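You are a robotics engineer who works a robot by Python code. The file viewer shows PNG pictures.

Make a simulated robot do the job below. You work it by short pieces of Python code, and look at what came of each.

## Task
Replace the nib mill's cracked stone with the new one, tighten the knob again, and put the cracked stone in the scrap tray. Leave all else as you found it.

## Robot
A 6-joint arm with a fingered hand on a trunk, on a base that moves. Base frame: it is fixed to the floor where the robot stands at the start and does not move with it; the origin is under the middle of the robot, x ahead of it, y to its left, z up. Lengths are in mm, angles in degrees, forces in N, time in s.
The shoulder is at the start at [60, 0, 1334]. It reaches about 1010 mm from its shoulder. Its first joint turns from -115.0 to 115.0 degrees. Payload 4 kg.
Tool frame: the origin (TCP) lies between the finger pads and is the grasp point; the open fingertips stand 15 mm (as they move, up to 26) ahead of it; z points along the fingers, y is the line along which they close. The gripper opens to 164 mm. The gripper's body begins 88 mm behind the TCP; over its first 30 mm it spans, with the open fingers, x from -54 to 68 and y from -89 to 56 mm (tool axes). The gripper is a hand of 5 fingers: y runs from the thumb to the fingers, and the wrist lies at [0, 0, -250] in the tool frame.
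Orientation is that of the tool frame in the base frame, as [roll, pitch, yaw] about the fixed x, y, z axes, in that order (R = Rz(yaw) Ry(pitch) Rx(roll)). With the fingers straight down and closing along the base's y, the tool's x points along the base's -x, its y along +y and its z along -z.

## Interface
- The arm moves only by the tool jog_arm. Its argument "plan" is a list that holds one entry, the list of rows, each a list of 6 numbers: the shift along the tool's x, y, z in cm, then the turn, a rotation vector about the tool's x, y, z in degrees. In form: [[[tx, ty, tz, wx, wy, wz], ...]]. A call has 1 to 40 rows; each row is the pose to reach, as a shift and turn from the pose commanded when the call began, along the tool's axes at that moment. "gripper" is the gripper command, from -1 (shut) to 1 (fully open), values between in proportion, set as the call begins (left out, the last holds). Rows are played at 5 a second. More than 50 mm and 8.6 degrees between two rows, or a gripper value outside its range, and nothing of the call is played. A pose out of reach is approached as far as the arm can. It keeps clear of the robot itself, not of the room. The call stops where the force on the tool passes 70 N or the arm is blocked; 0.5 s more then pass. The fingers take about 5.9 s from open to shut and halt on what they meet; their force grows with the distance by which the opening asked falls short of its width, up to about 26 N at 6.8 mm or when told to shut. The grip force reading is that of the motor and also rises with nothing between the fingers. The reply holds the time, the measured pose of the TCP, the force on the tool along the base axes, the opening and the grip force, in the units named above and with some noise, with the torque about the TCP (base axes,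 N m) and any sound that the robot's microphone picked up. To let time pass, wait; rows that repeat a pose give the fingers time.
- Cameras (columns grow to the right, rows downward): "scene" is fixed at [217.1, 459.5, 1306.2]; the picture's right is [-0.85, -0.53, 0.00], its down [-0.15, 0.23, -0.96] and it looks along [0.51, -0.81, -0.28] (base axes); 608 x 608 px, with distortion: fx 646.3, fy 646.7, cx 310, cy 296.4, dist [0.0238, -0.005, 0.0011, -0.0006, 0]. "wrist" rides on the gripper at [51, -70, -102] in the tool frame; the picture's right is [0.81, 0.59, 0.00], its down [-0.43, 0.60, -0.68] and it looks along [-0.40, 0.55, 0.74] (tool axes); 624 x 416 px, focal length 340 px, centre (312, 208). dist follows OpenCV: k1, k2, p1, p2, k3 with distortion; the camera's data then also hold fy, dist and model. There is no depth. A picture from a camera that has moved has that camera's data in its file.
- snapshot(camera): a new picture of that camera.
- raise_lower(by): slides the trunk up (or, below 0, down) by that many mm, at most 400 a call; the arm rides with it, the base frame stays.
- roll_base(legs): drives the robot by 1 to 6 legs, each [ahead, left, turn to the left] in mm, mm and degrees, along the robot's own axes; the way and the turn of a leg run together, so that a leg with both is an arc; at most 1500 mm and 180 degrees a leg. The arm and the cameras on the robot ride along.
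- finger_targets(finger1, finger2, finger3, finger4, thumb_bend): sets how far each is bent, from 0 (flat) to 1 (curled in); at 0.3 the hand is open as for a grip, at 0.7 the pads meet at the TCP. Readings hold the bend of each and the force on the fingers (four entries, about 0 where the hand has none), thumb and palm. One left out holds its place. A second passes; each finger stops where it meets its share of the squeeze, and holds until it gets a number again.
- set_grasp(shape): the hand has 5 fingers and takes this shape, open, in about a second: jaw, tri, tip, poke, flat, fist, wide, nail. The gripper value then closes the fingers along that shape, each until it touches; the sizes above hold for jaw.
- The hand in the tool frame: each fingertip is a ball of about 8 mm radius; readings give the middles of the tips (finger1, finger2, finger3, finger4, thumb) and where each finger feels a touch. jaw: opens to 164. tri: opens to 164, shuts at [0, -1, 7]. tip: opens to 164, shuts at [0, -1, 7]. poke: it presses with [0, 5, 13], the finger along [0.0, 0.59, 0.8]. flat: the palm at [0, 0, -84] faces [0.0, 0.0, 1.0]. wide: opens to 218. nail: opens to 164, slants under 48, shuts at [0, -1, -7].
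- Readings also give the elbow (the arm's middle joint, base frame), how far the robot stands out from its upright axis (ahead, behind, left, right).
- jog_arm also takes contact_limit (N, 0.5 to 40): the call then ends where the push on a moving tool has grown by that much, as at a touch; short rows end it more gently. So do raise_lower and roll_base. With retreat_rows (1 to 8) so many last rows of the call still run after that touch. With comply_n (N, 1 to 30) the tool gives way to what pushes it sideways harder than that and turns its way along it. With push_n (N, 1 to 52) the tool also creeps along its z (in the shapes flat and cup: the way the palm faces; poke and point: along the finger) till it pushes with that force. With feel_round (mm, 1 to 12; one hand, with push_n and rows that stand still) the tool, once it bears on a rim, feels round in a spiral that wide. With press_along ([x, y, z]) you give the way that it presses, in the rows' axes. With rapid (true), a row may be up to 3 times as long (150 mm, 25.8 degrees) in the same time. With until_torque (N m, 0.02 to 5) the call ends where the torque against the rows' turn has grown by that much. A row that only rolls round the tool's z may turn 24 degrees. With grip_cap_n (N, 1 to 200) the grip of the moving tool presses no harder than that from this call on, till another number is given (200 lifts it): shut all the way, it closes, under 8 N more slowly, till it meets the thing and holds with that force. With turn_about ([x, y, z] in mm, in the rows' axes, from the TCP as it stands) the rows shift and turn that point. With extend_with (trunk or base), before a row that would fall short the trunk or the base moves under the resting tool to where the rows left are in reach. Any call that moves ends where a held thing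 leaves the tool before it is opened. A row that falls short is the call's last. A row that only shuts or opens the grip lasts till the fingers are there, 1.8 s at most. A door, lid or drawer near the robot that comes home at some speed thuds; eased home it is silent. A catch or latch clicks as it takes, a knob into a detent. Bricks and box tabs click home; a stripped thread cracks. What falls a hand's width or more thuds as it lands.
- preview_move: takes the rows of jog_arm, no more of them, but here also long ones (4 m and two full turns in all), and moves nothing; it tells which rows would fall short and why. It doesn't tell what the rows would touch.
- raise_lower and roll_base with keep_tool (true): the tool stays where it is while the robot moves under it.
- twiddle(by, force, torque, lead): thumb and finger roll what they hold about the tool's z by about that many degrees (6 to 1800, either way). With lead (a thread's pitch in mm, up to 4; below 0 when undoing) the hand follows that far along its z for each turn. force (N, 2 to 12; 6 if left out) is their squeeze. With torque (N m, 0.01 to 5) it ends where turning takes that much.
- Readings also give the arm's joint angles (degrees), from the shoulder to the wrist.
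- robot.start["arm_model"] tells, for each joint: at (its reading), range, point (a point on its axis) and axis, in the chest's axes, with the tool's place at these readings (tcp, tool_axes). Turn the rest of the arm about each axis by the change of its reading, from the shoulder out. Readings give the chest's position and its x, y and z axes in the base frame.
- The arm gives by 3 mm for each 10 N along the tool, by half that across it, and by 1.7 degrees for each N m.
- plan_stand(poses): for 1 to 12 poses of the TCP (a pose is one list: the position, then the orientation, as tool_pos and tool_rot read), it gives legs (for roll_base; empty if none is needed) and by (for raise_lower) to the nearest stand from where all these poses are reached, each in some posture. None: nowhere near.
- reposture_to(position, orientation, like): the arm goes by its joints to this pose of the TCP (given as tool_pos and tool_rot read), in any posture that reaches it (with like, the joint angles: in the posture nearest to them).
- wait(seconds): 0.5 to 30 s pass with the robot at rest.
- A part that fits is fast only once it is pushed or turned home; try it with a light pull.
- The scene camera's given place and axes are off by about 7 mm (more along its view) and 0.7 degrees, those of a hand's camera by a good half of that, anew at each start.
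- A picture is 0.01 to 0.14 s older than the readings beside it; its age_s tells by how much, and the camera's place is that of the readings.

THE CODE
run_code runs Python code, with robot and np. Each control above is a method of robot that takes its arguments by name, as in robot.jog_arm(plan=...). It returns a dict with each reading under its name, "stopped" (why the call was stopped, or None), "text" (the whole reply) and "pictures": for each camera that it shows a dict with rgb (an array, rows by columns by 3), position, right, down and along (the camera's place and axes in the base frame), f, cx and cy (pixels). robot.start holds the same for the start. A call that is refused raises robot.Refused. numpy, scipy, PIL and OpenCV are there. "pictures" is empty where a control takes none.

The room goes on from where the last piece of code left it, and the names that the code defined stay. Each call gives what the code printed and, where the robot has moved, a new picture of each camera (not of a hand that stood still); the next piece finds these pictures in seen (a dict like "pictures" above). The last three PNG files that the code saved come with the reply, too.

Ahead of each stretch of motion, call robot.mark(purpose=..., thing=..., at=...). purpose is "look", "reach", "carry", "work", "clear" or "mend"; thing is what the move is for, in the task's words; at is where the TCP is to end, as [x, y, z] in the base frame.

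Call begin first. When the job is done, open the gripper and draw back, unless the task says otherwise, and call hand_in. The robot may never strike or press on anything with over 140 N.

Request:
begin()

```text
The code runs in /workdir/runs/start0.
time: 0.0
tool_pos: [371.9, -322.7, 1123.2]
tool_rot: [180.0, 0.0, -179.9]
contact_force: [0.1, -0.6, -0.1]
moment: [0.0, 0.01, -0.02]
opening: 164.2
grip_force: 0.0
shape: jaw
bend: [0.3, 0.3, 0.3, 0.3, 0.3]
finger forces: [0.1, 0.0, 0.0, 0.0, 0.0, 0.0]
fingertips: [[85.5, -27.8, 7.4], [53.4, 72.6, 7.3], [-53.2, 73.4, 7.4], [-85.1, -28.0, 7.1], [-0.4, -90.4, 7.1]]
joint angles: [46.0, 19.3, 0.0, 119.7, 0.0, 41.0, -136.0]
elbow: [169.6, -109.9, 1652.9]
trunk travel left (down, up): [-862.0, 128.0]
robot x, y, heading: [0.4, -5.8, 0.1]
stands out: [469.0, 308.0, 308.0, 422.0]
chest position: [0.7, 0.2, 1334.1]
chest axes: [[1.0, 0.0, -0.0008], [0.0, 1.0, 0.0003], [0.0008, -0.0003, 1.0]]
at 0 s; pictures: scene, wrist
```

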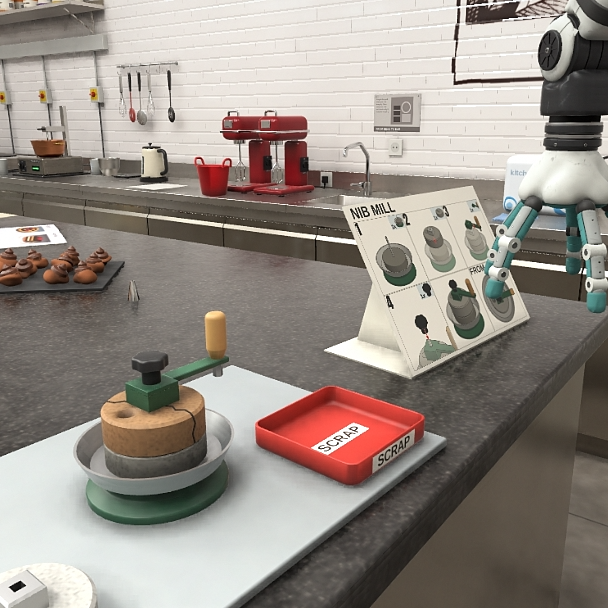

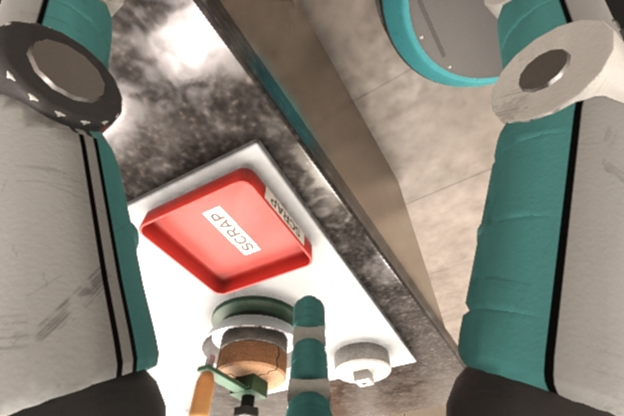

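```python
from PIL import Image
import cv2
print(robot.start.keys())
for k,v in robot.start.items():
    if k not in('pictures','text'): print(k,v)
P=robot.start['pictures']
for c in P:
    print(c,{k:v for k,v in P[c].items() if k!='rgb'})
def crop(p,box,s,name):
    im=Image.fromarray(p['rgb']).crop(box)
    im=im.resize((int(im.width*s),int(im.height*s)),Image.BICUBIC); im.save(name)
crop(P['scene'],(330,175,545,385),5,'a.png')
crop(P['scene'],(50,290,270,540),4.5,'b.png')
crop(P['wrist'],(170,270,430,416),4.5,'c.png')
```

```text
dict_keys(['stopped', 'text', 'time', 'tool_pos', 'tool_rot', 'contact_force', 'moment', 'opening', 'grip_force', 'shape', 'bend', 'finger forces', 'fingertips', 'joint angles', 'elbow', 'trunk travel left (down, up)', 'robot x, y, heading', 'stands out', 'chest position', 'chest axes', 'pictures', 'arm_model'])
stopped None
time 0.0
tool_pos [371.9, -322.7, 1123.2]
tool_rot [180.0, 0.0, -179.9]
contact_force [0.1, -0.6, -0.1]
moment [0.0, 0.01, -0.02]
opening 164.2
grip_force 0.0
shape jaw
bend [0.3, 0.3, 0.3, 0.3, 0.3]
finger forces [0.1, 0.0, 0.0, 0.0, 0.0, 0.0]
fingertips [[85.5, -27.8, 7.4], [53.4, 72.6, 7.3], [-53.2, 73.4, 7.4], [-85.1, -28.0, 7.1], [-0.4, -90.4, 7.1]]
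joint angles [46.0, 19.3, 0.0, 119.7, 0.0, 41.0, -136.0]
elbow [169.6, -109.9, 1652.9]
trunk travel left (down, up) [-862.0, 128.0]
robot x, y, heading [0.4, -5.8, 0.1]
stands out [469.0, 308.0, 308.0, 422.0]
chest position [0.7, 0.2, 1334.1]
chest axes [[1.0, 0.0, -0.0008], [0.0, 1.0, 0.0003], [0.0008, -0.0003, 1.0]]
arm_model {'at': [46.03, 19.34, 0.0, 119.65, -0.01, 41.0, -136.03], 'range': [[-112.0, 112.0], [-18.0, 155.0], [0.0, 0.0], [2.0, 147.0], [-164.0, 164.0], [-81.0, 81.0], [-172.0, 172.0]], 'point': [[59.0, 0.4, -99.6], [59.0, 0.4, 0.4], [83.2, -24.8, 100.3], [165.4, -110.0, 320.4], [244.7, -192.3, 248.5], [370.1, -322.2, 41.1], [370.2, -322.2, -28.9]], 'axis': [[0.0008, -0.0003, -1.0], [0.7197, 0.6943, 0.0003], [0.0, 0.0, 0.0], [0.7197, 0.6943, 0.0003], [0.4561, -0.4724, -0.7542], [0.7196, 0.6944, 0.0002], [0.0007, -0.0004, -1.0]], 'slides': [False, False, False, False, False, False, False], 'tcp': [370.3, -322.3, -208.9], 'tool_axes': [[-1.0, -0.0001, -0.0007], [-0.0001, 1.0, -0.0004], [0.0007, -0.0004, -1.0]]}
scene {'position': array([ 217.1,  459.5, 1306.2]), 'right': array([-0.8467, -0.5321,  0.    ]), 'down': array([-0.1468,  0.2336, -0.9612]), 'along': array([ 0.5114, -0.8138, -0.2758]), 'f': 646.3, 'cx': 310.0, 'cy': 296.4, 'fy': 646.7, 'dist': array([ 0.0238, -0.005 ,  0.0011, -0.0006,  0.    ]), 'model': 'radial', 'age_s': 0.081}
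wrist {'position': array([ 320.7, -393.5, 1225.4]), 'right': array([-8.088e-01,  5.881e-01,  7.000e-04]), 'down': array([0.433 , 0.5946, 0.6775]), 'along': array([ 0.3979,  0.5482, -0.7355]), 'f': 340.4, 'cx': 312.0, 'cy': 208.0, 'age_s': 0.041}
at 0 s; pictures: a.png, b.png, c.png
```

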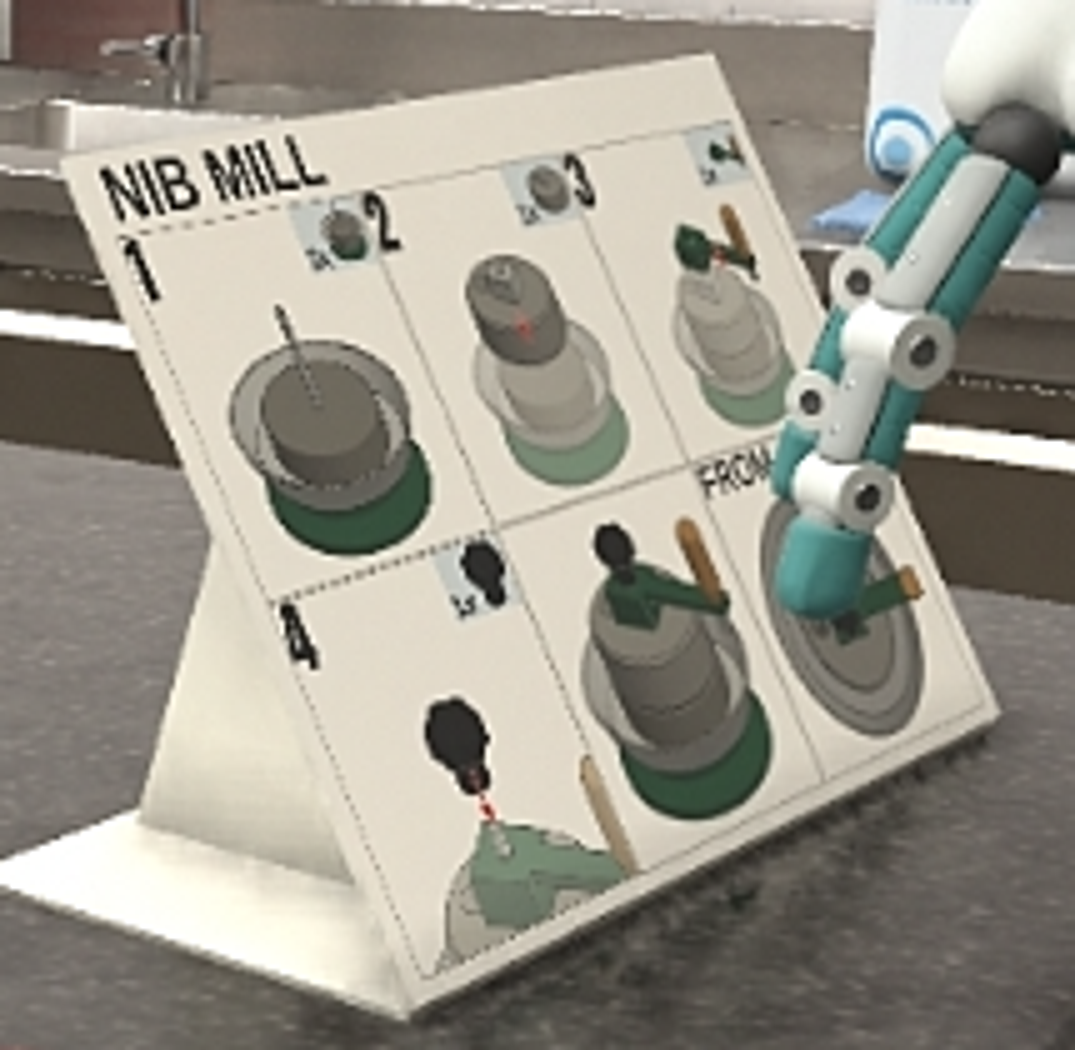

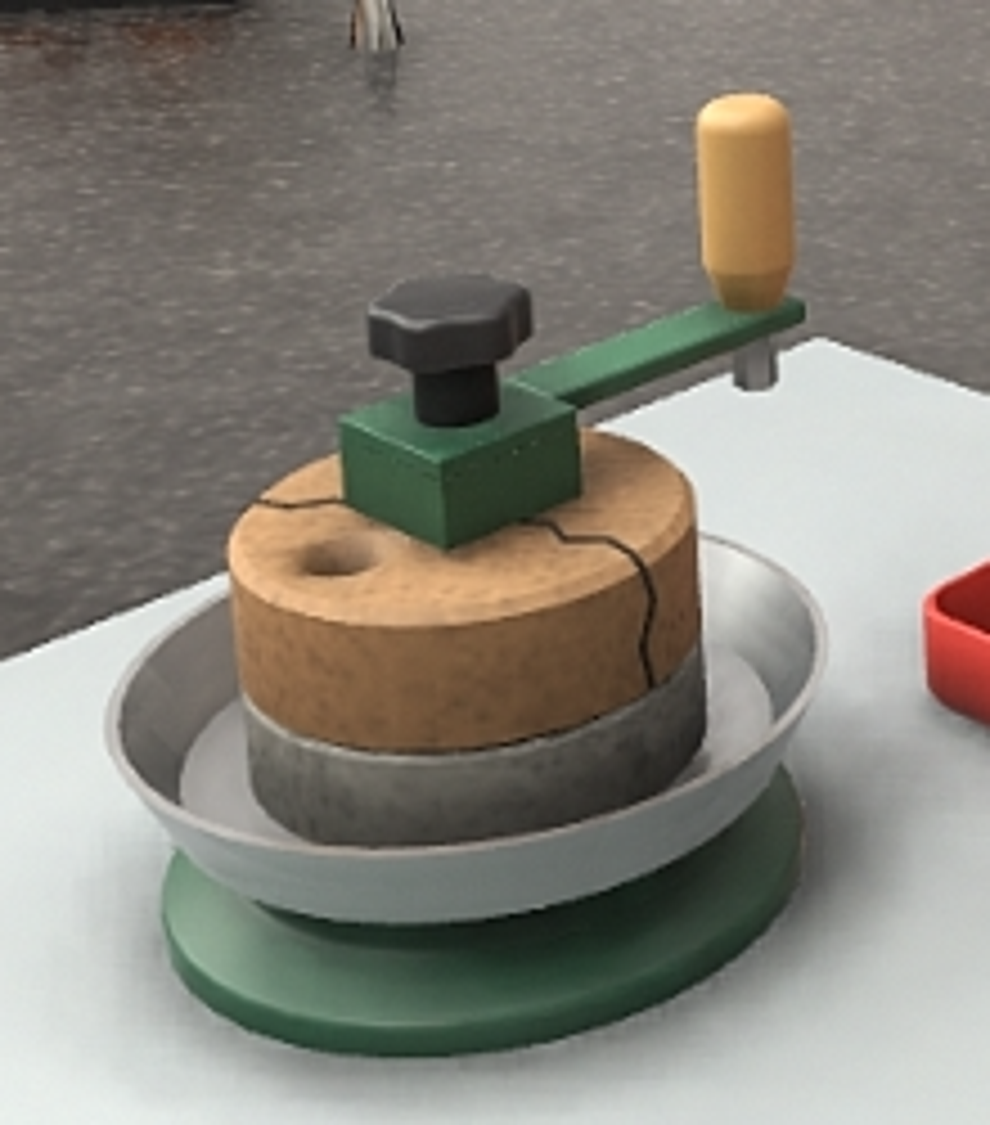

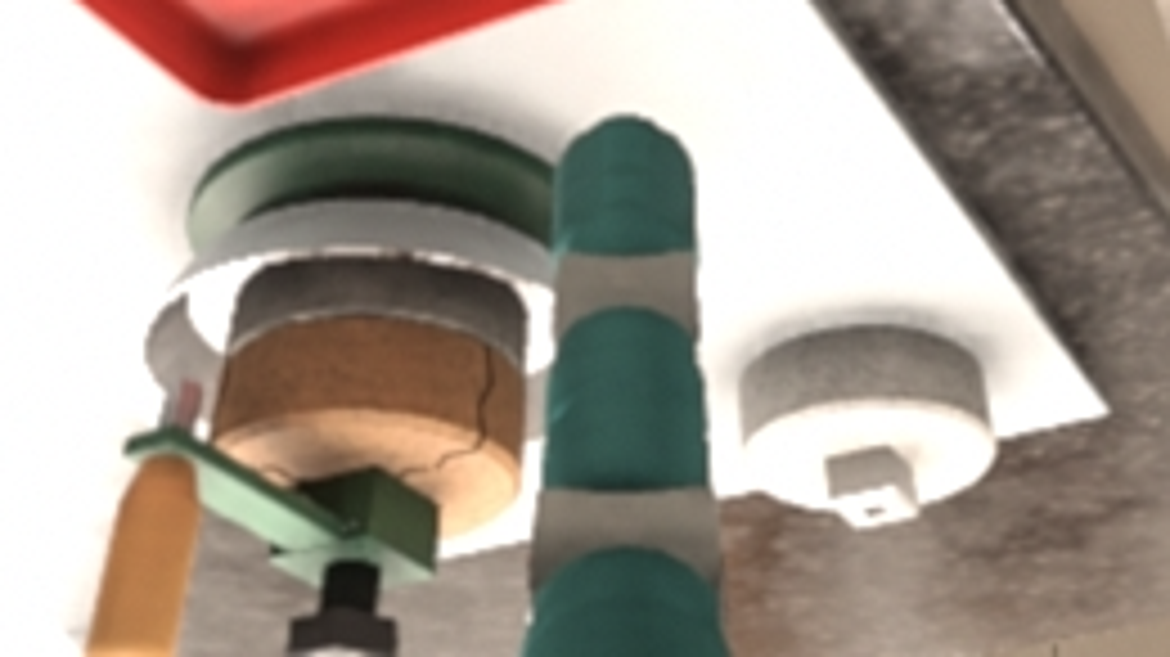

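```python
from scipy.spatial.transform import Rotation as Rot
def ray(p,u,v):
    if 'dist' in p:
        K=np.array([[p['f'],0,p['cx']],[0,p['fy'],p['cy']],[0,0,1]])
        x,y=cv2.undistortPoints(np.array([[[u,v]]],float),K,np.array(p['dist']))[0,0]
    else:
        x,y=(u-p['cx'])/p['f'],(v-p['cy'])/p['f']
    d=x*np.array(p['right'])+y*np.array(p['down'])+np.array(p['along'])
    return np.array(p['position'],float),d/np.linalg.norm(d)
def proj(p,X):
    X=np.atleast_2d(X)-np.array(p['position'])
    c=np.stack([X@p['right'],X@p['down'],X@p['along']],1)
    if 'dist' in p:
        K=np.array([[p['f'],0,p['cx']],[0,p['fy'],p['cy']],[0,0,1]])
        return cv2.projectPoints(c.astype(float),np.zeros(3),np.zeros(3),K,np.array(p['dist']))[0][:,0]
    return np.stack([p['cx']+p['f']*c[:,0]/c[:,2],p['cy']+p['f']*c[:,1]/c[:,2]],1)
def tri(*obs):
    A=np.zeros((3,3));b=np.zeros(3);R=[]
    for p,u,v in obs:
        o,d=ray(p,u,v);M=np.eye(3)-np.outer(d,d);A+=M;b+=M@o;R.append((o,M))
    X=np.linalg.solve(A,b)
    return X.round(1),[round(float(np.linalg.norm(M@(X-o))),1) for o,M in R]
def onz(p,u,v,z):
    o,d=ray(p,u,v);return (o+d*(z-o[2])/d[2]).round(1)
S0,W0=P['scene'],P['wrist']
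print('board corner',tri((S0,446,439),(W0,257,140)))
print('knob base',tri((S0,50+457/4.5,290+410/4.5),(W0,170+352/4.5,270+570/4.5)))
print('handle base',tri((S0,50+752/4.5,290+302/4.5),(W0,170+163/4.5,270+465/4.5)))
print('new stone hole',tri((S0,19,587),(W0,170+875/4.5,270+511/4.5)))
print('crack bottom',tri((S0,50+651/4.5,290+688/4.5),(W0,170+487/4.5,270+345/4.5)))
crop(S0,(0,540,130,608),8,'a.png')
crop(S0,(240,360,460,500),5,'b.png')
crop(W0,(120,120,340,310),5,'c.png')
```

```text
board corner (array([ 476. , -271.2,  902.4]), [7.8, 7.8])
knob base (array([ 716.6,   -2.9, 1032.4]), [11.3, 11.3])
handle base (array([ 703.7,  -97.4, 1031.7]), [11.3, 11.3])
new stone hole (array([636.4, 222.9, 964.4]), [12.3, 12.3])
crack bottom (array([661.4,  -4.5, 972.3]), [11.3, 11.3])
at 0 s; pictures: a.png, b.png, c.png
```

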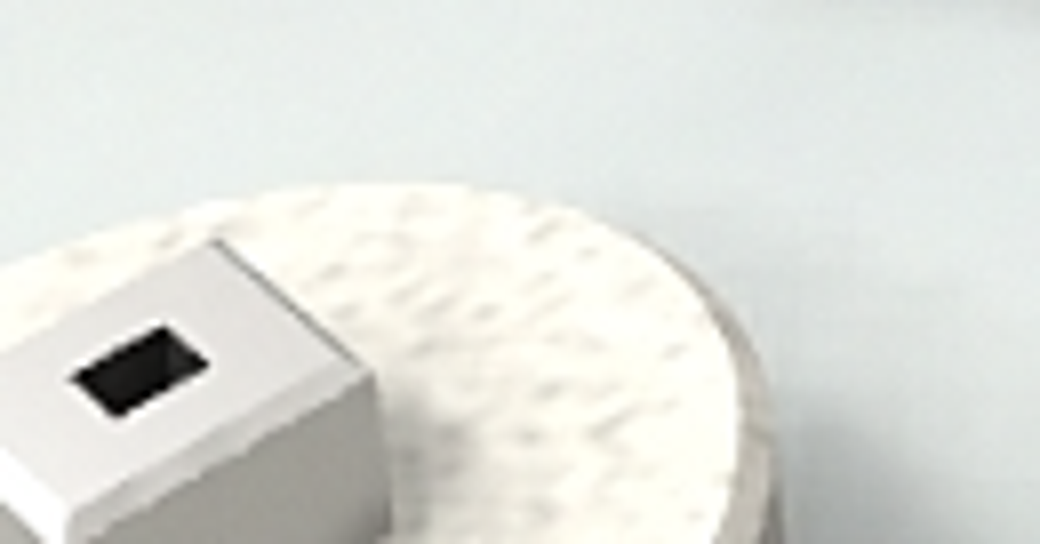

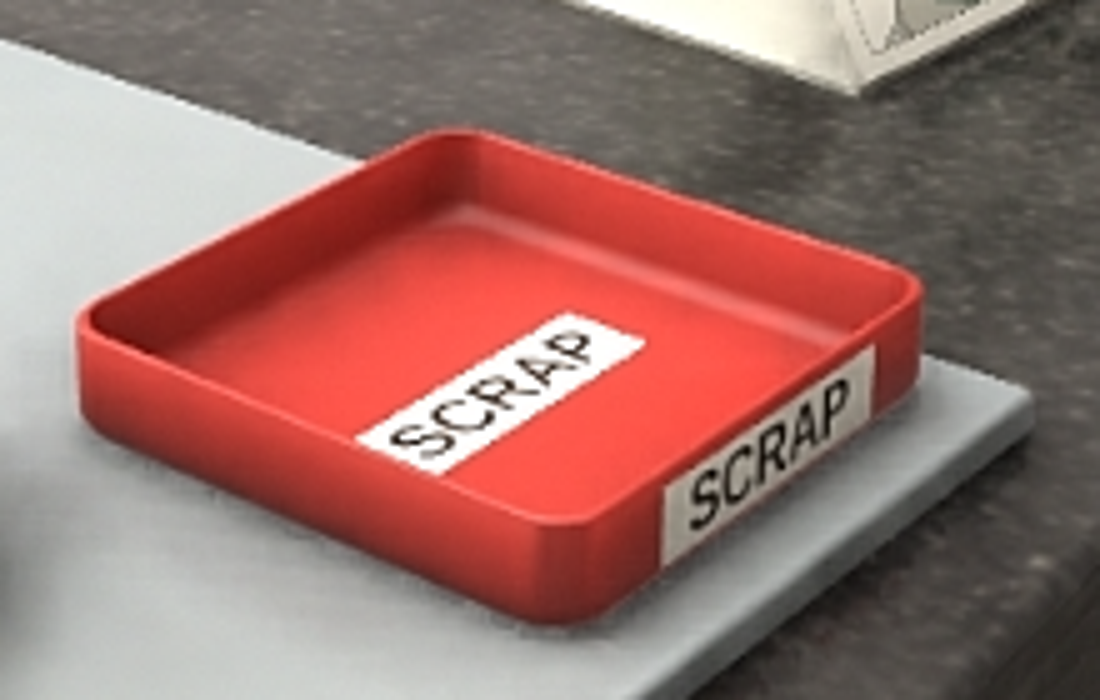

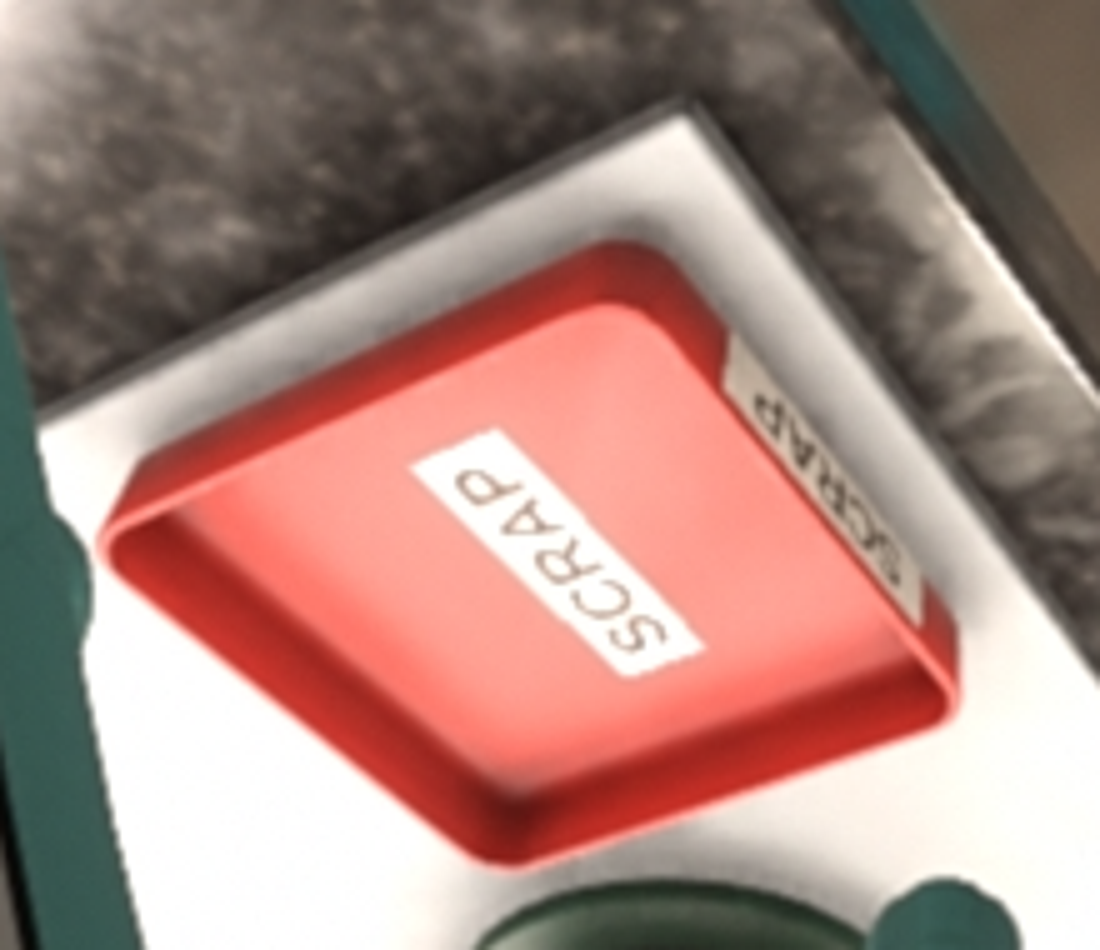

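```python
for uv in [(215,240),(365,370),(70,515),(165,323),(210,365),(120,420),(68,378)]:
    print(onz(S0,uv[0]/8,540+uv[1]/8,960))
print('hub top')
for uv in [(340,420),(442,463),(577,405)]:
    print(onz(S0,50+uv[0]/4.5,290+uv[1]/4.5,1028))
print('card',onz(S0,412,378,900),onz(S0,529,319,900),onz(S0,326,350,900))
print('board',onz(S0,446,439,908),onz(S0,232,365,908),onz(S0,0,457,908),onz(S0,228,607,908))
def Rm(rpy): return Rot.from_euler('xyz',rpy,degrees=True)
def down(yaw): return Rm([180,0,yaw])
last=robot.start
def rows_for(poses,base=None):
    p0,R0=base if base is not None else (np.array(last['tool_pos']),Rm(last['tool_rot']))
    out=[];prev=np.zeros(3)
    for p,R in poses:
        t=R0.inv().apply(np.array(p,float)-p0)/10
        w=(R0.inv()*R).as_rotvec(degrees=True)
        n=np.linalg.norm(w)
        if n>1e-6:
            alt=w/n*(n-360)
            if np.linalg.norm(alt-prev)<np.linalg.norm(w-prev): w=alt
        prev=w
        out.append([float(x) for x in (*t,*w)])
    return out
ps=[([490,-215,1165],down(120)),([610,-105,1185],down(55)),([712,-3,1170],down(-8)),([712,-3,1050],down(-8))]
print(robot.preview_move(plan=[rows_for(ps)])['text'])
```

```text
[634.2 211.9 960. ]
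[606.2 215.6 960. ]
[612.9 241.4 960. ]
[628.  221.5 960. ]
[619.2 222.8 960. ]
[619.9 231.7 960. ]
[629.1 230.9 960. ]
hub top
[ 720.9   25.5 1028. ]
[ 682.8   30.2 1028. ]
[ 679.7  -10.5 1028. ]
card [ 584.9 -429.1  900. ] [ 506.1 -835.3  900. ] [ 763.7 -463.5  900. ]
board [ 463.4 -255.1  908. ] [ 847.6 -304.9  908. ] [899.6  68.6 908. ] [514.3 114.8 908. ]
every row is in reach
fingertips at the last pose, as now bent (base frame): [[800.0, 12.0, 1044.0], [754.0, -83.0, 1044.0], [649.0, -68.0, 1044.0], [632.0, 36.0, 1044.0], [725.0, 86.0, 1044.0]]
at 0 s; pictures: scene, wrist
```

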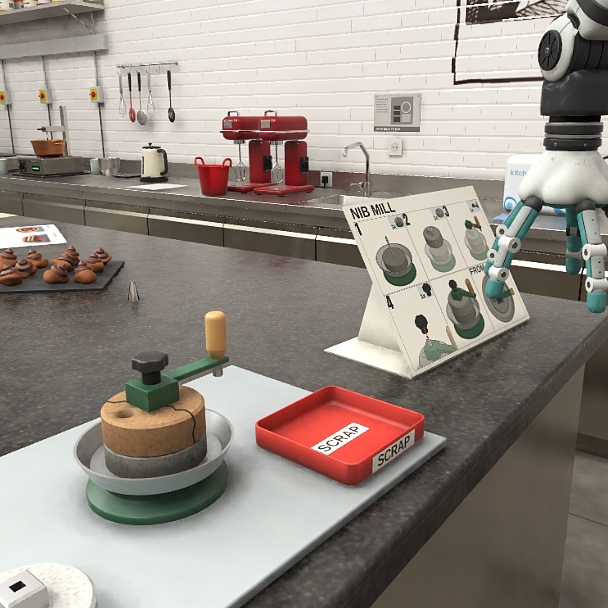

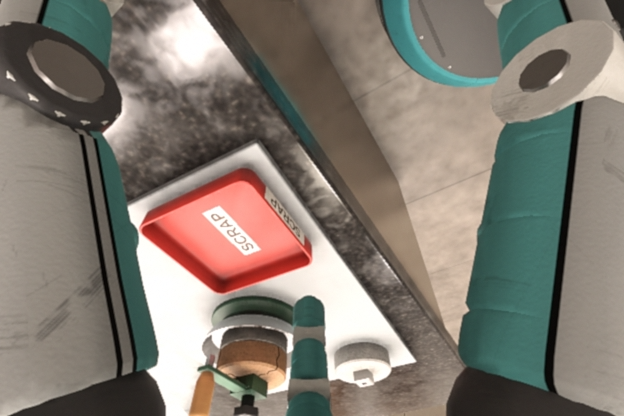

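```python
LOG=[('start',robot.start)]
def show(r,keys=('time','stopped','tool_pos','tool_rot','contact_force','moment','opening','grip_force','bend','finger forces','fingertips','joint angles')):
    print({k:r.get(k) for k in keys})
def rec(name,r,verbose=True):
    global last
    last=r;LOG.append((name,r))
    if verbose: print('--',name,len(LOG)-1);show(r)
    return r
def cur(): return np.array(last['tool_pos'],float),Rm(last['tool_rot'])
def path(wps,step=35,astep=8,base=None):
    p,R=base if base is not None else cur();out=[]
    for w in wps:
        q,Q=np.array(w[0],float),w[1];st=w[2] if len(w)>2 else step
        rv=(R.inv()*Q).as_rotvec(degrees=True)
        n=int(max(1,np.ceil(np.linalg.norm(q-p)/st),np.ceil(np.linalg.norm(rv)/astep)))
        for i in range(1,n+1): out.append((p+(q-p)*i/n,R*Rot.from_rotvec(rv*i/n,degrees=True)))
        p,R=q,Q
    return out
def go(name,wps,step=35,astep=8,base=None,**kw):
    rows=rows_for(path(wps,step,astep,base),base)
    return rec(name,robot.jog_arm(plan=[rows],**kw))
robot.mark(purpose='reach',thing='knob',at=[712,-3,1055])
r=rec('tip',robot.set_grasp(shape='tip'))
r=go('in1',[([560,-150,1180],down(158))])
print(r['text'])
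```

```text
-- tip 1
{'time': 0.9, 'stopped': None, 'tool_pos': [371.4, -322.7, 1123.5], 'tool_rot': [180.0, -0.1, -179.9], 'contact_force': [-0.1, 0.3, -0.3], 'moment': [0.05, -0.02, -0.05], 'opening': 164.2, 'grip_force': 0.0, 'bend': [0.0, 0.3, 0.3, 0.0, 0.23], 'finger forces': [0.0, 0.1, 0.0, 0.0, 0.0, 0.0], 'fingertips': [[111.7, -35.5, -9.7], [53.4, 72.6, 7.3], [-53.2, 73.4, 7.4], [-112.4, -36.3, -9.5], [-0.4, -90.4, 7.1]], 'joint angles': [46.1, 19.3, 0.0, 119.7, 0.0, 41.1, -136.0]}
-- in1 2
{'time': 3.6, 'stopped': None, 'tool_pos': [562.0, -149.7, 1180.5], 'tool_rot': [-179.9, 0.2, 158.3], 'contact_force': [0.0, 0.3, 0.2], 'moment': [-0.03, -0.02, 0.03], 'opening': 164.2, 'grip_force': 0.1, 'bend': [0.0, 0.3, 0.3, 0.0, 0.22], 'finger forces': [0.0, 0.0, 0.0, 0.0, 0.0, 0.0], 'fingertips': [[112.7, -36.5, -10.8], [53.4, 72.6, 7.3], [-53.2, 73.4, 7.4], [-112.9, -37.1, -11.5], [-0.4, -90.4, 7.1]], 'joint angles': [16.8, 23.1, 0.0, 103.8, 0.0, 52.8, -85.0]}
time: 3.6
tool_pos: [562.0, -149.7, 1180.5]
tool_rot: [-179.9, 0.2, 158.3]
contact_force: [0.0, 0.3, 0.2]
moment: [-0.03, -0.02, 0.03]
opening: 164.2
grip_force: 0.1
shape: tip
bend: [0.0, 0.3, 0.3, 0.0, 0.22]
finger forces: [0.0, 0.0, 0.0, 0.0, 0.0, 0.0]
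fingertips: [[112.7, -36.5, -10.8], [53.4, 72.6, 7.3], [-53.2, 73.4, 7.4], [-112.9, -37.1, -11.5], [-0.4, -90.4, 7.1]]
joint angles: [16.8, 23.1, 0.0, 103.8, 0.0, 52.8, -85.0]
elbow: [227.2, -48.1, 1643.7]
joints allow a turn about the tool's z of: [250.0, -80.0]
trunk travel left (down, up): [-862.0, 128.0]
robot x, y, heading: [0.4, -5.8, 0.1]
stands out: [666.0, 308.0, 308.0, 308.0]
chest position: [1.4, 0.8, 1333.0]
chest axes: [[1.0, 0.0, -0.0014], [0.0, 1.0, -0.0003], [0.0014, 0.0003, 1.0]]
at 4 s; pictures: scene, wrist
```

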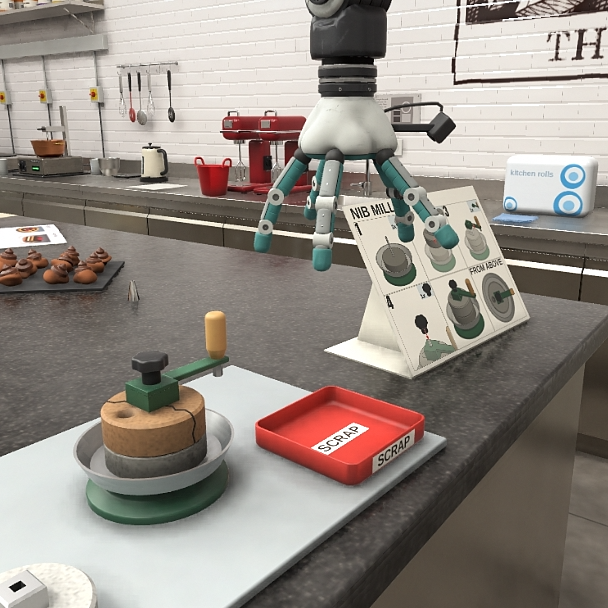

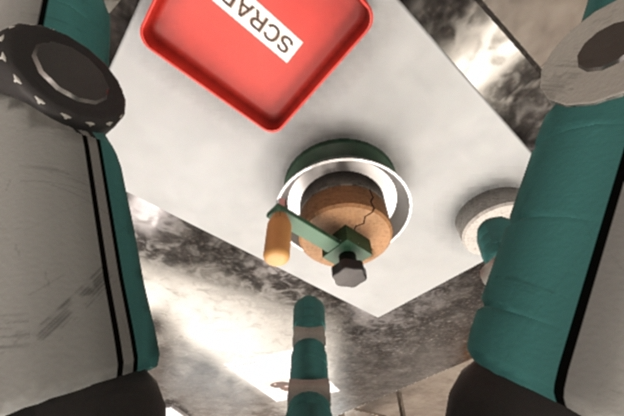

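```python
S1,W1=seen['scene'],seen['wrist']
VIEWS={'0':(robot.start,S0,W0),'1':(last,S1,W1)}
src=np.float32([[343,206],[473,185],[529,318],[412,378]])
H=cv2.getPerspectiveTransform(src,np.float32([[0,0],[1200,0],[1200,850],[0,850]]))
Image.fromarray(cv2.warpPerspective(S1['rgb'],H,(1200,850),flags=cv2.INTER_CUBIC)).save('a.png')
crop(W1,(240,120,440,330),5,'b.png')
def overlay(p,box,s,name,pts=(),lines=()):
    im=Image.fromarray(p['rgb']).crop(box)
    im=np.array(im.resize((int(im.width*s),int(im.height*s)),Image.BICUBIC))
    f=lambda X:((proj(p,X)+0.5-np.array(box[:2]))*s)
    for X in pts:
        u=f(X)[0];cv2.drawMarker(im,(int(u[0]),int(u[1])),(255,0,255),cv2.MARKER_CROSS,14,1)
    for L in lines:
        cv2.polylines(im,[(f(L)*16).astype(np.int32)],False,(0,120,255),1,cv2.LINE_AA,4)
    Image.fromarray(im).save(name)
def tips(r): return np.array(r['tool_pos'])+Rm(r['tool_rot']).apply(np.array(r['fingertips']))
overlay(S1,(240,80,480,290),4.5,'c.png',list(tips(last))+[W1['position']])
print({k:v for k,v in W1.items() if k!='rgb'})
```

```text
{'position': array([ 487.8, -197.6, 1282.8]), 'right': array([-0.5328,  0.8462, -0.004 ]), 'down': array([0.6192, 0.3931, 0.6797]), 'along': array([ 0.5767,  0.3597, -0.7334]), 'f': 340.4, 'cx': 312.0, 'cy': 208.0, 'age_s': 0.043}
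at 4 s; pictures: a.png, b.png, c.png
```

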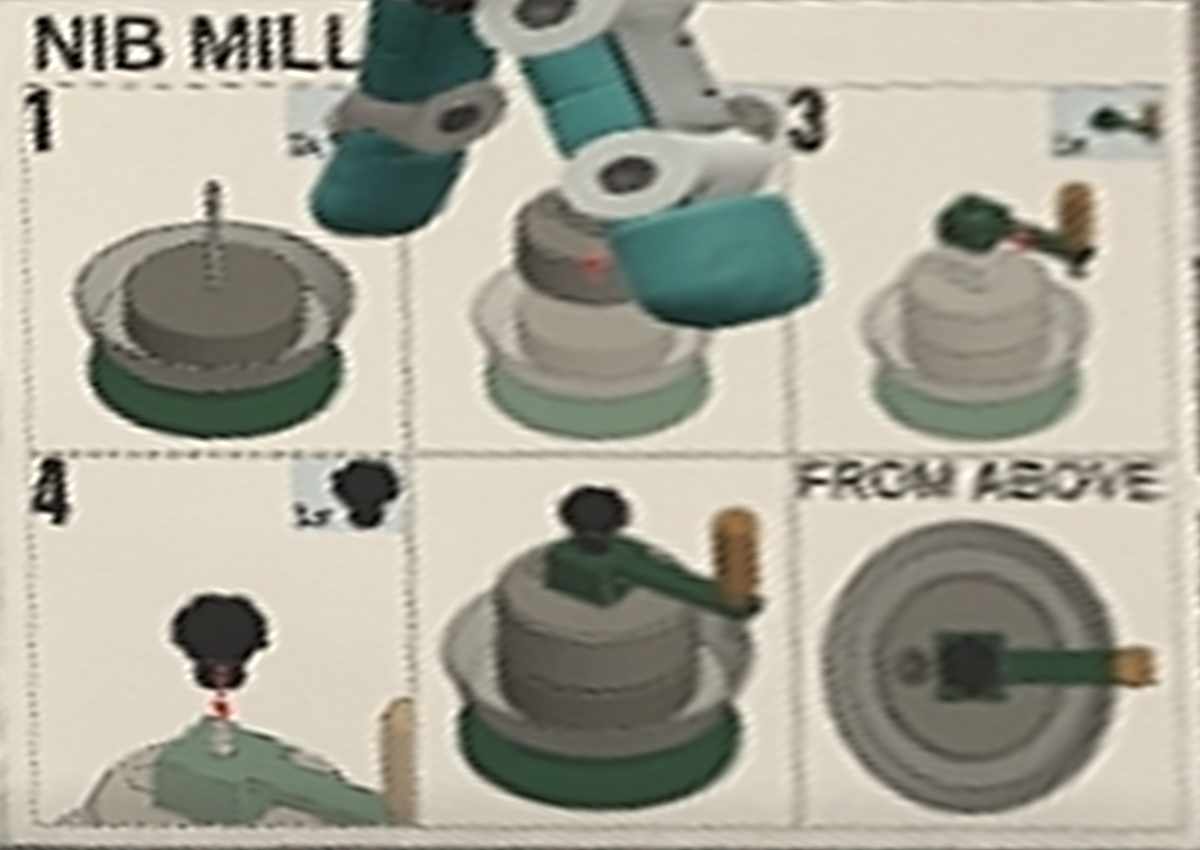

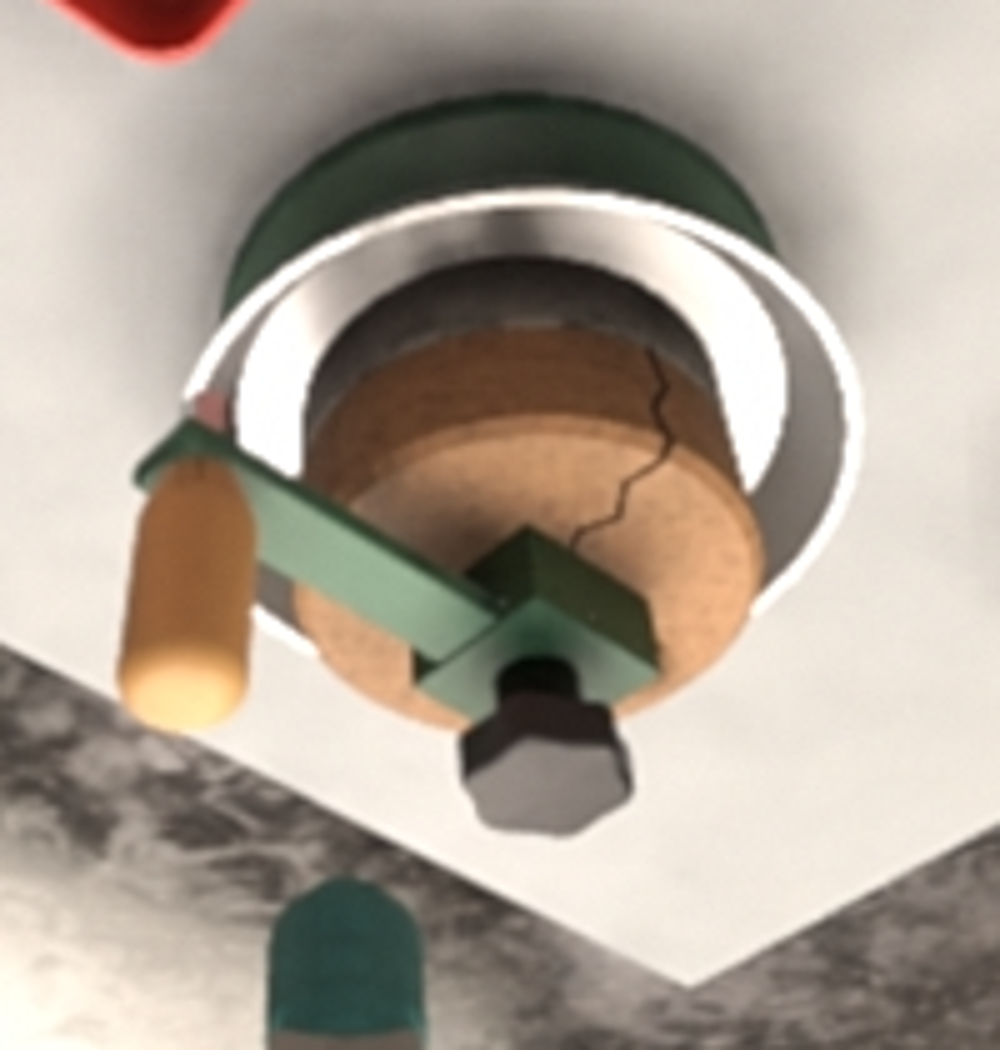

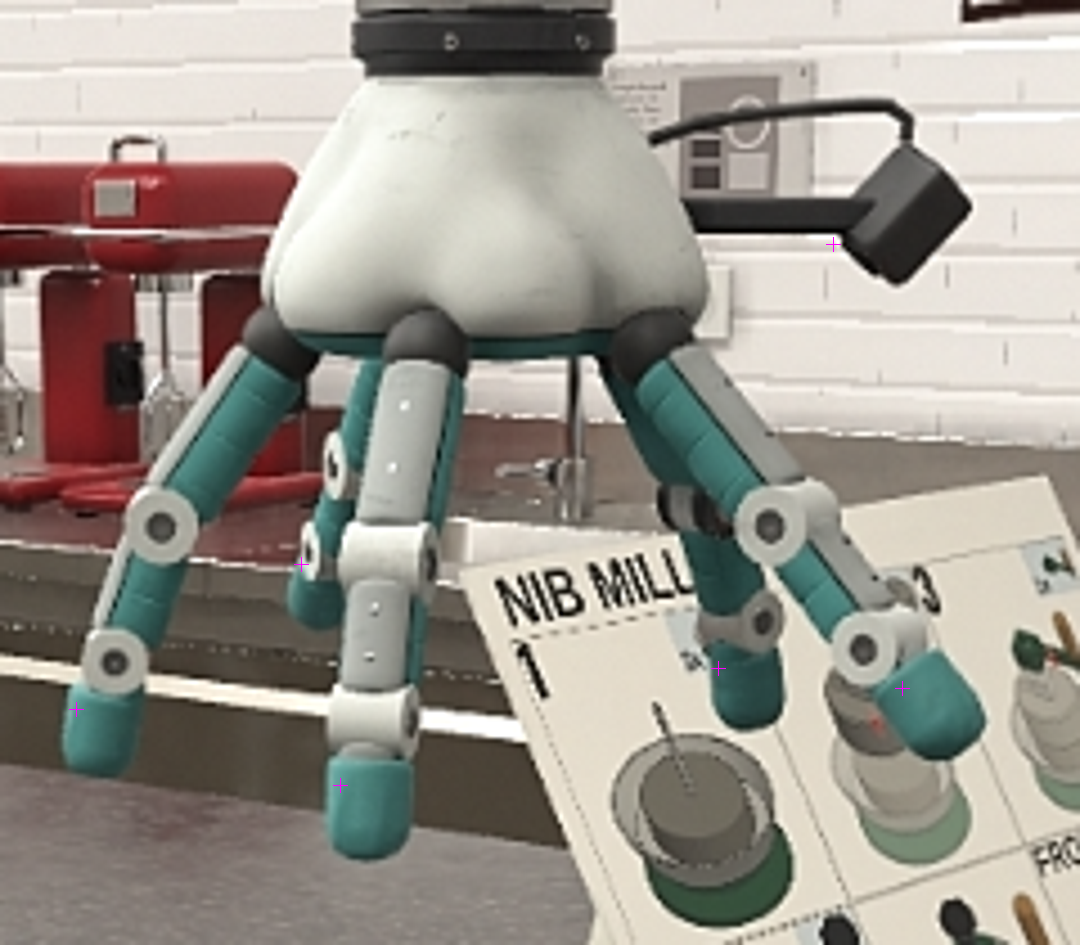

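```python
def gv(mm): return float(np.clip(2*mm/164.2-1,-1,1))
r=go('in2',[([665,-40,1185],down(80))])
VIEWS['2']=(r,r['pictures'].get('scene'),r['pictures'].get('wrist'))
print(r['pictures'].keys())
Image.fromarray(r['pictures']['wrist']['rgb']).resize((1248,832),Image.BICUBIC).save('a.png')
r=go('in3',[([708,0,1150],down(-5))],gripper=gv(70))
VIEWS['3']=(r,r['pictures'].get('scene'),r['pictures'].get('wrist'))
```

```text
-- in2 3
{'time': 6.3, 'stopped': None, 'tool_pos': [664.6, -39.7, 1185.5], 'tool_rot': [180.0, -0.1, 79.4], 'contact_force': [-0.8, -0.2, 0.2], 'moment': [0.01, 0.0, -0.01], 'opening': 164.2, 'grip_force': 0.1, 'bend': [0.0, 0.3, 0.3, 0.0, 0.22], 'finger forces': [0.1, 0.0, 0.1, 0.0, 0.0, 0.1], 'fingertips': [[112.7, -36.5, -10.8], [53.4, 72.6, 7.3], [-53.2, 73.4, 7.4], [-112.9, -37.1, -11.5], [-0.4, -90.4, 7.1]], 'joint angles': [4.0, 34.6, 0.0, 85.0, 0.1, 60.4, 6.5]}
dict_keys([])
Traceback (most recent call last):
  File "code6", line 6, in <module>
    Image.fromarray(r['pictures']['wrist']['rgb']).resize((1248,832),Image.BICUBIC).save('a.png')
                    ~~~~~~~~~~~~~^^^^^^^^^
KeyError: 'wrist'
at 6 s; pictures: scene, wrist
```

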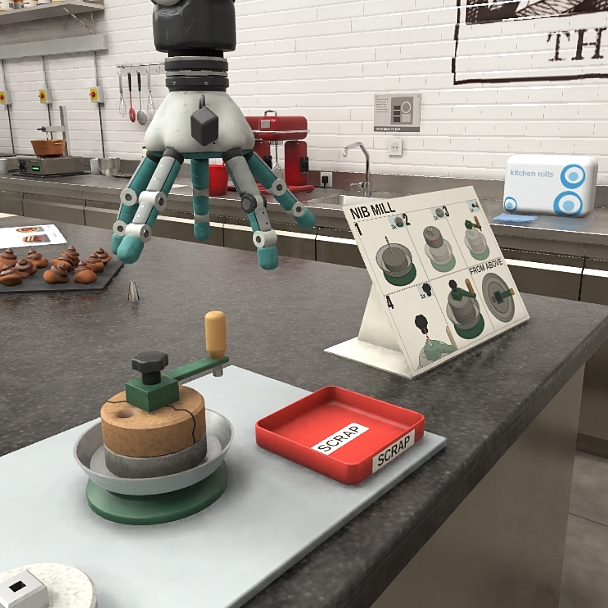

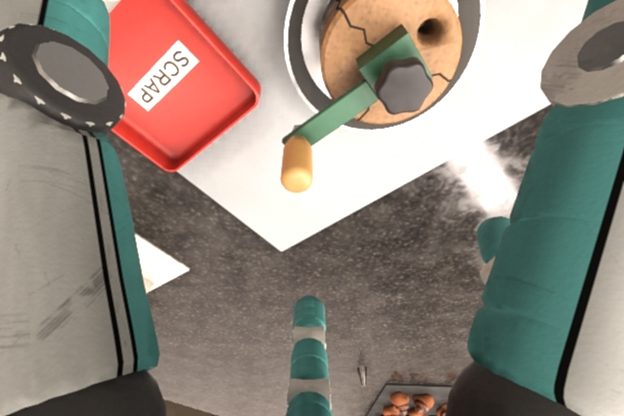

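```python
S2,W2=seen['scene'],seen['wrist']
VIEWS['2']=(last,S2,W2)
print(tri((W1,240+548/5,120+785/5),(W2,405,89)), tri((W1,240+183/5,120+700/5),(W2,296,181)))
r=go('in3',[([705,3,1140],down(-5))],gripper=gv(70))
```

```text
(array([ 717.5,   -5.1, 1067.6]), [2.0, 2.0]) (array([ 703.5,  -97.6, 1093.6]), [2.1, 2.1])
-- in3 4
{'time': 9.6, 'stopped': None, 'tool_pos': [704.8, 0.0, 1140.2], 'tool_rot': [-179.7, 0.2, -4.8], 'contact_force': [-0.1, 0.0, 0.6], 'moment': [0.01, 0.01, 0.01], 'opening': 70.9, 'grip_force': 0.1, 'bend': [0.0, 0.53, 0.53, 0.0, 0.53], 'finger forces': [0.0, 0.1, 0.0, 0.1, 0.0, 0.1], 'fingertips': [[112.9, -35.9, -11.3], [25.0, 34.8, 6.7], [-24.7, 35.3, 6.3], [-113.9, -35.6, -11.0], [0.3, -43.7, 7.2]], 'joint angles': [0.1, 43.9, 0.0, 76.3, 0.4, 59.8, 94.6]}
at 10 s; pictures: scene, wrist
```

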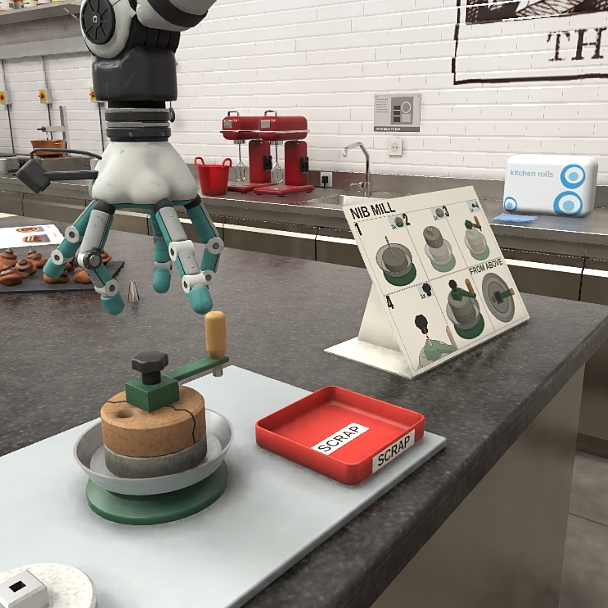

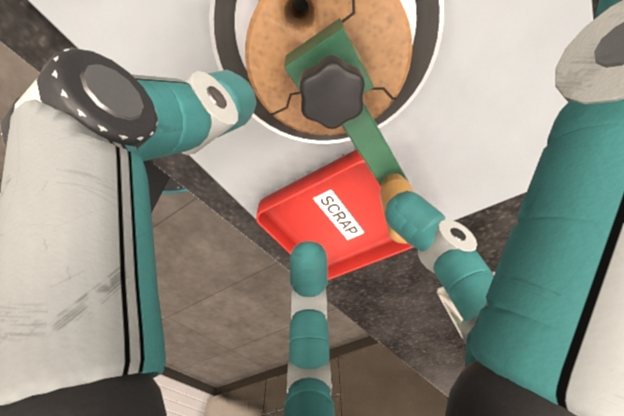

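```python
S3,W3=seen['scene'],seen['wrist']
VIEWS['3']=(last,S3,W3)
for i in range(3):
    s=robot.snapshot(camera='wrist');print(s.get('tool_pos'),s.get('tool_rot'),s.get('time'),s['pictures']['wrist']['position'],s['pictures']['wrist']['along'])
print(W3['position'],W3['along'],s['text'])
crop(W2,(270,0,490,200),5,'a.png')
crop(W3,(230,0,450,200),5,'b.png')
crop(W2,(100,20,320,290),4,'c.png')
```

```text
None None None [ 761.6   65.2 1240.9] [-0.4449 -0.5067 -0.7385]
None None None [ 761.6   65.2 1240.9] [-0.4449 -0.5067 -0.7385]
None None None [ 761.6   65.2 1240.9] [-0.4449 -0.5067 -0.7385]
[ 761.6   65.2 1240.9] [-0.4449 -0.5067 -0.7385] taken
at 10 s; pictures: a.png, b.png, c.png
```

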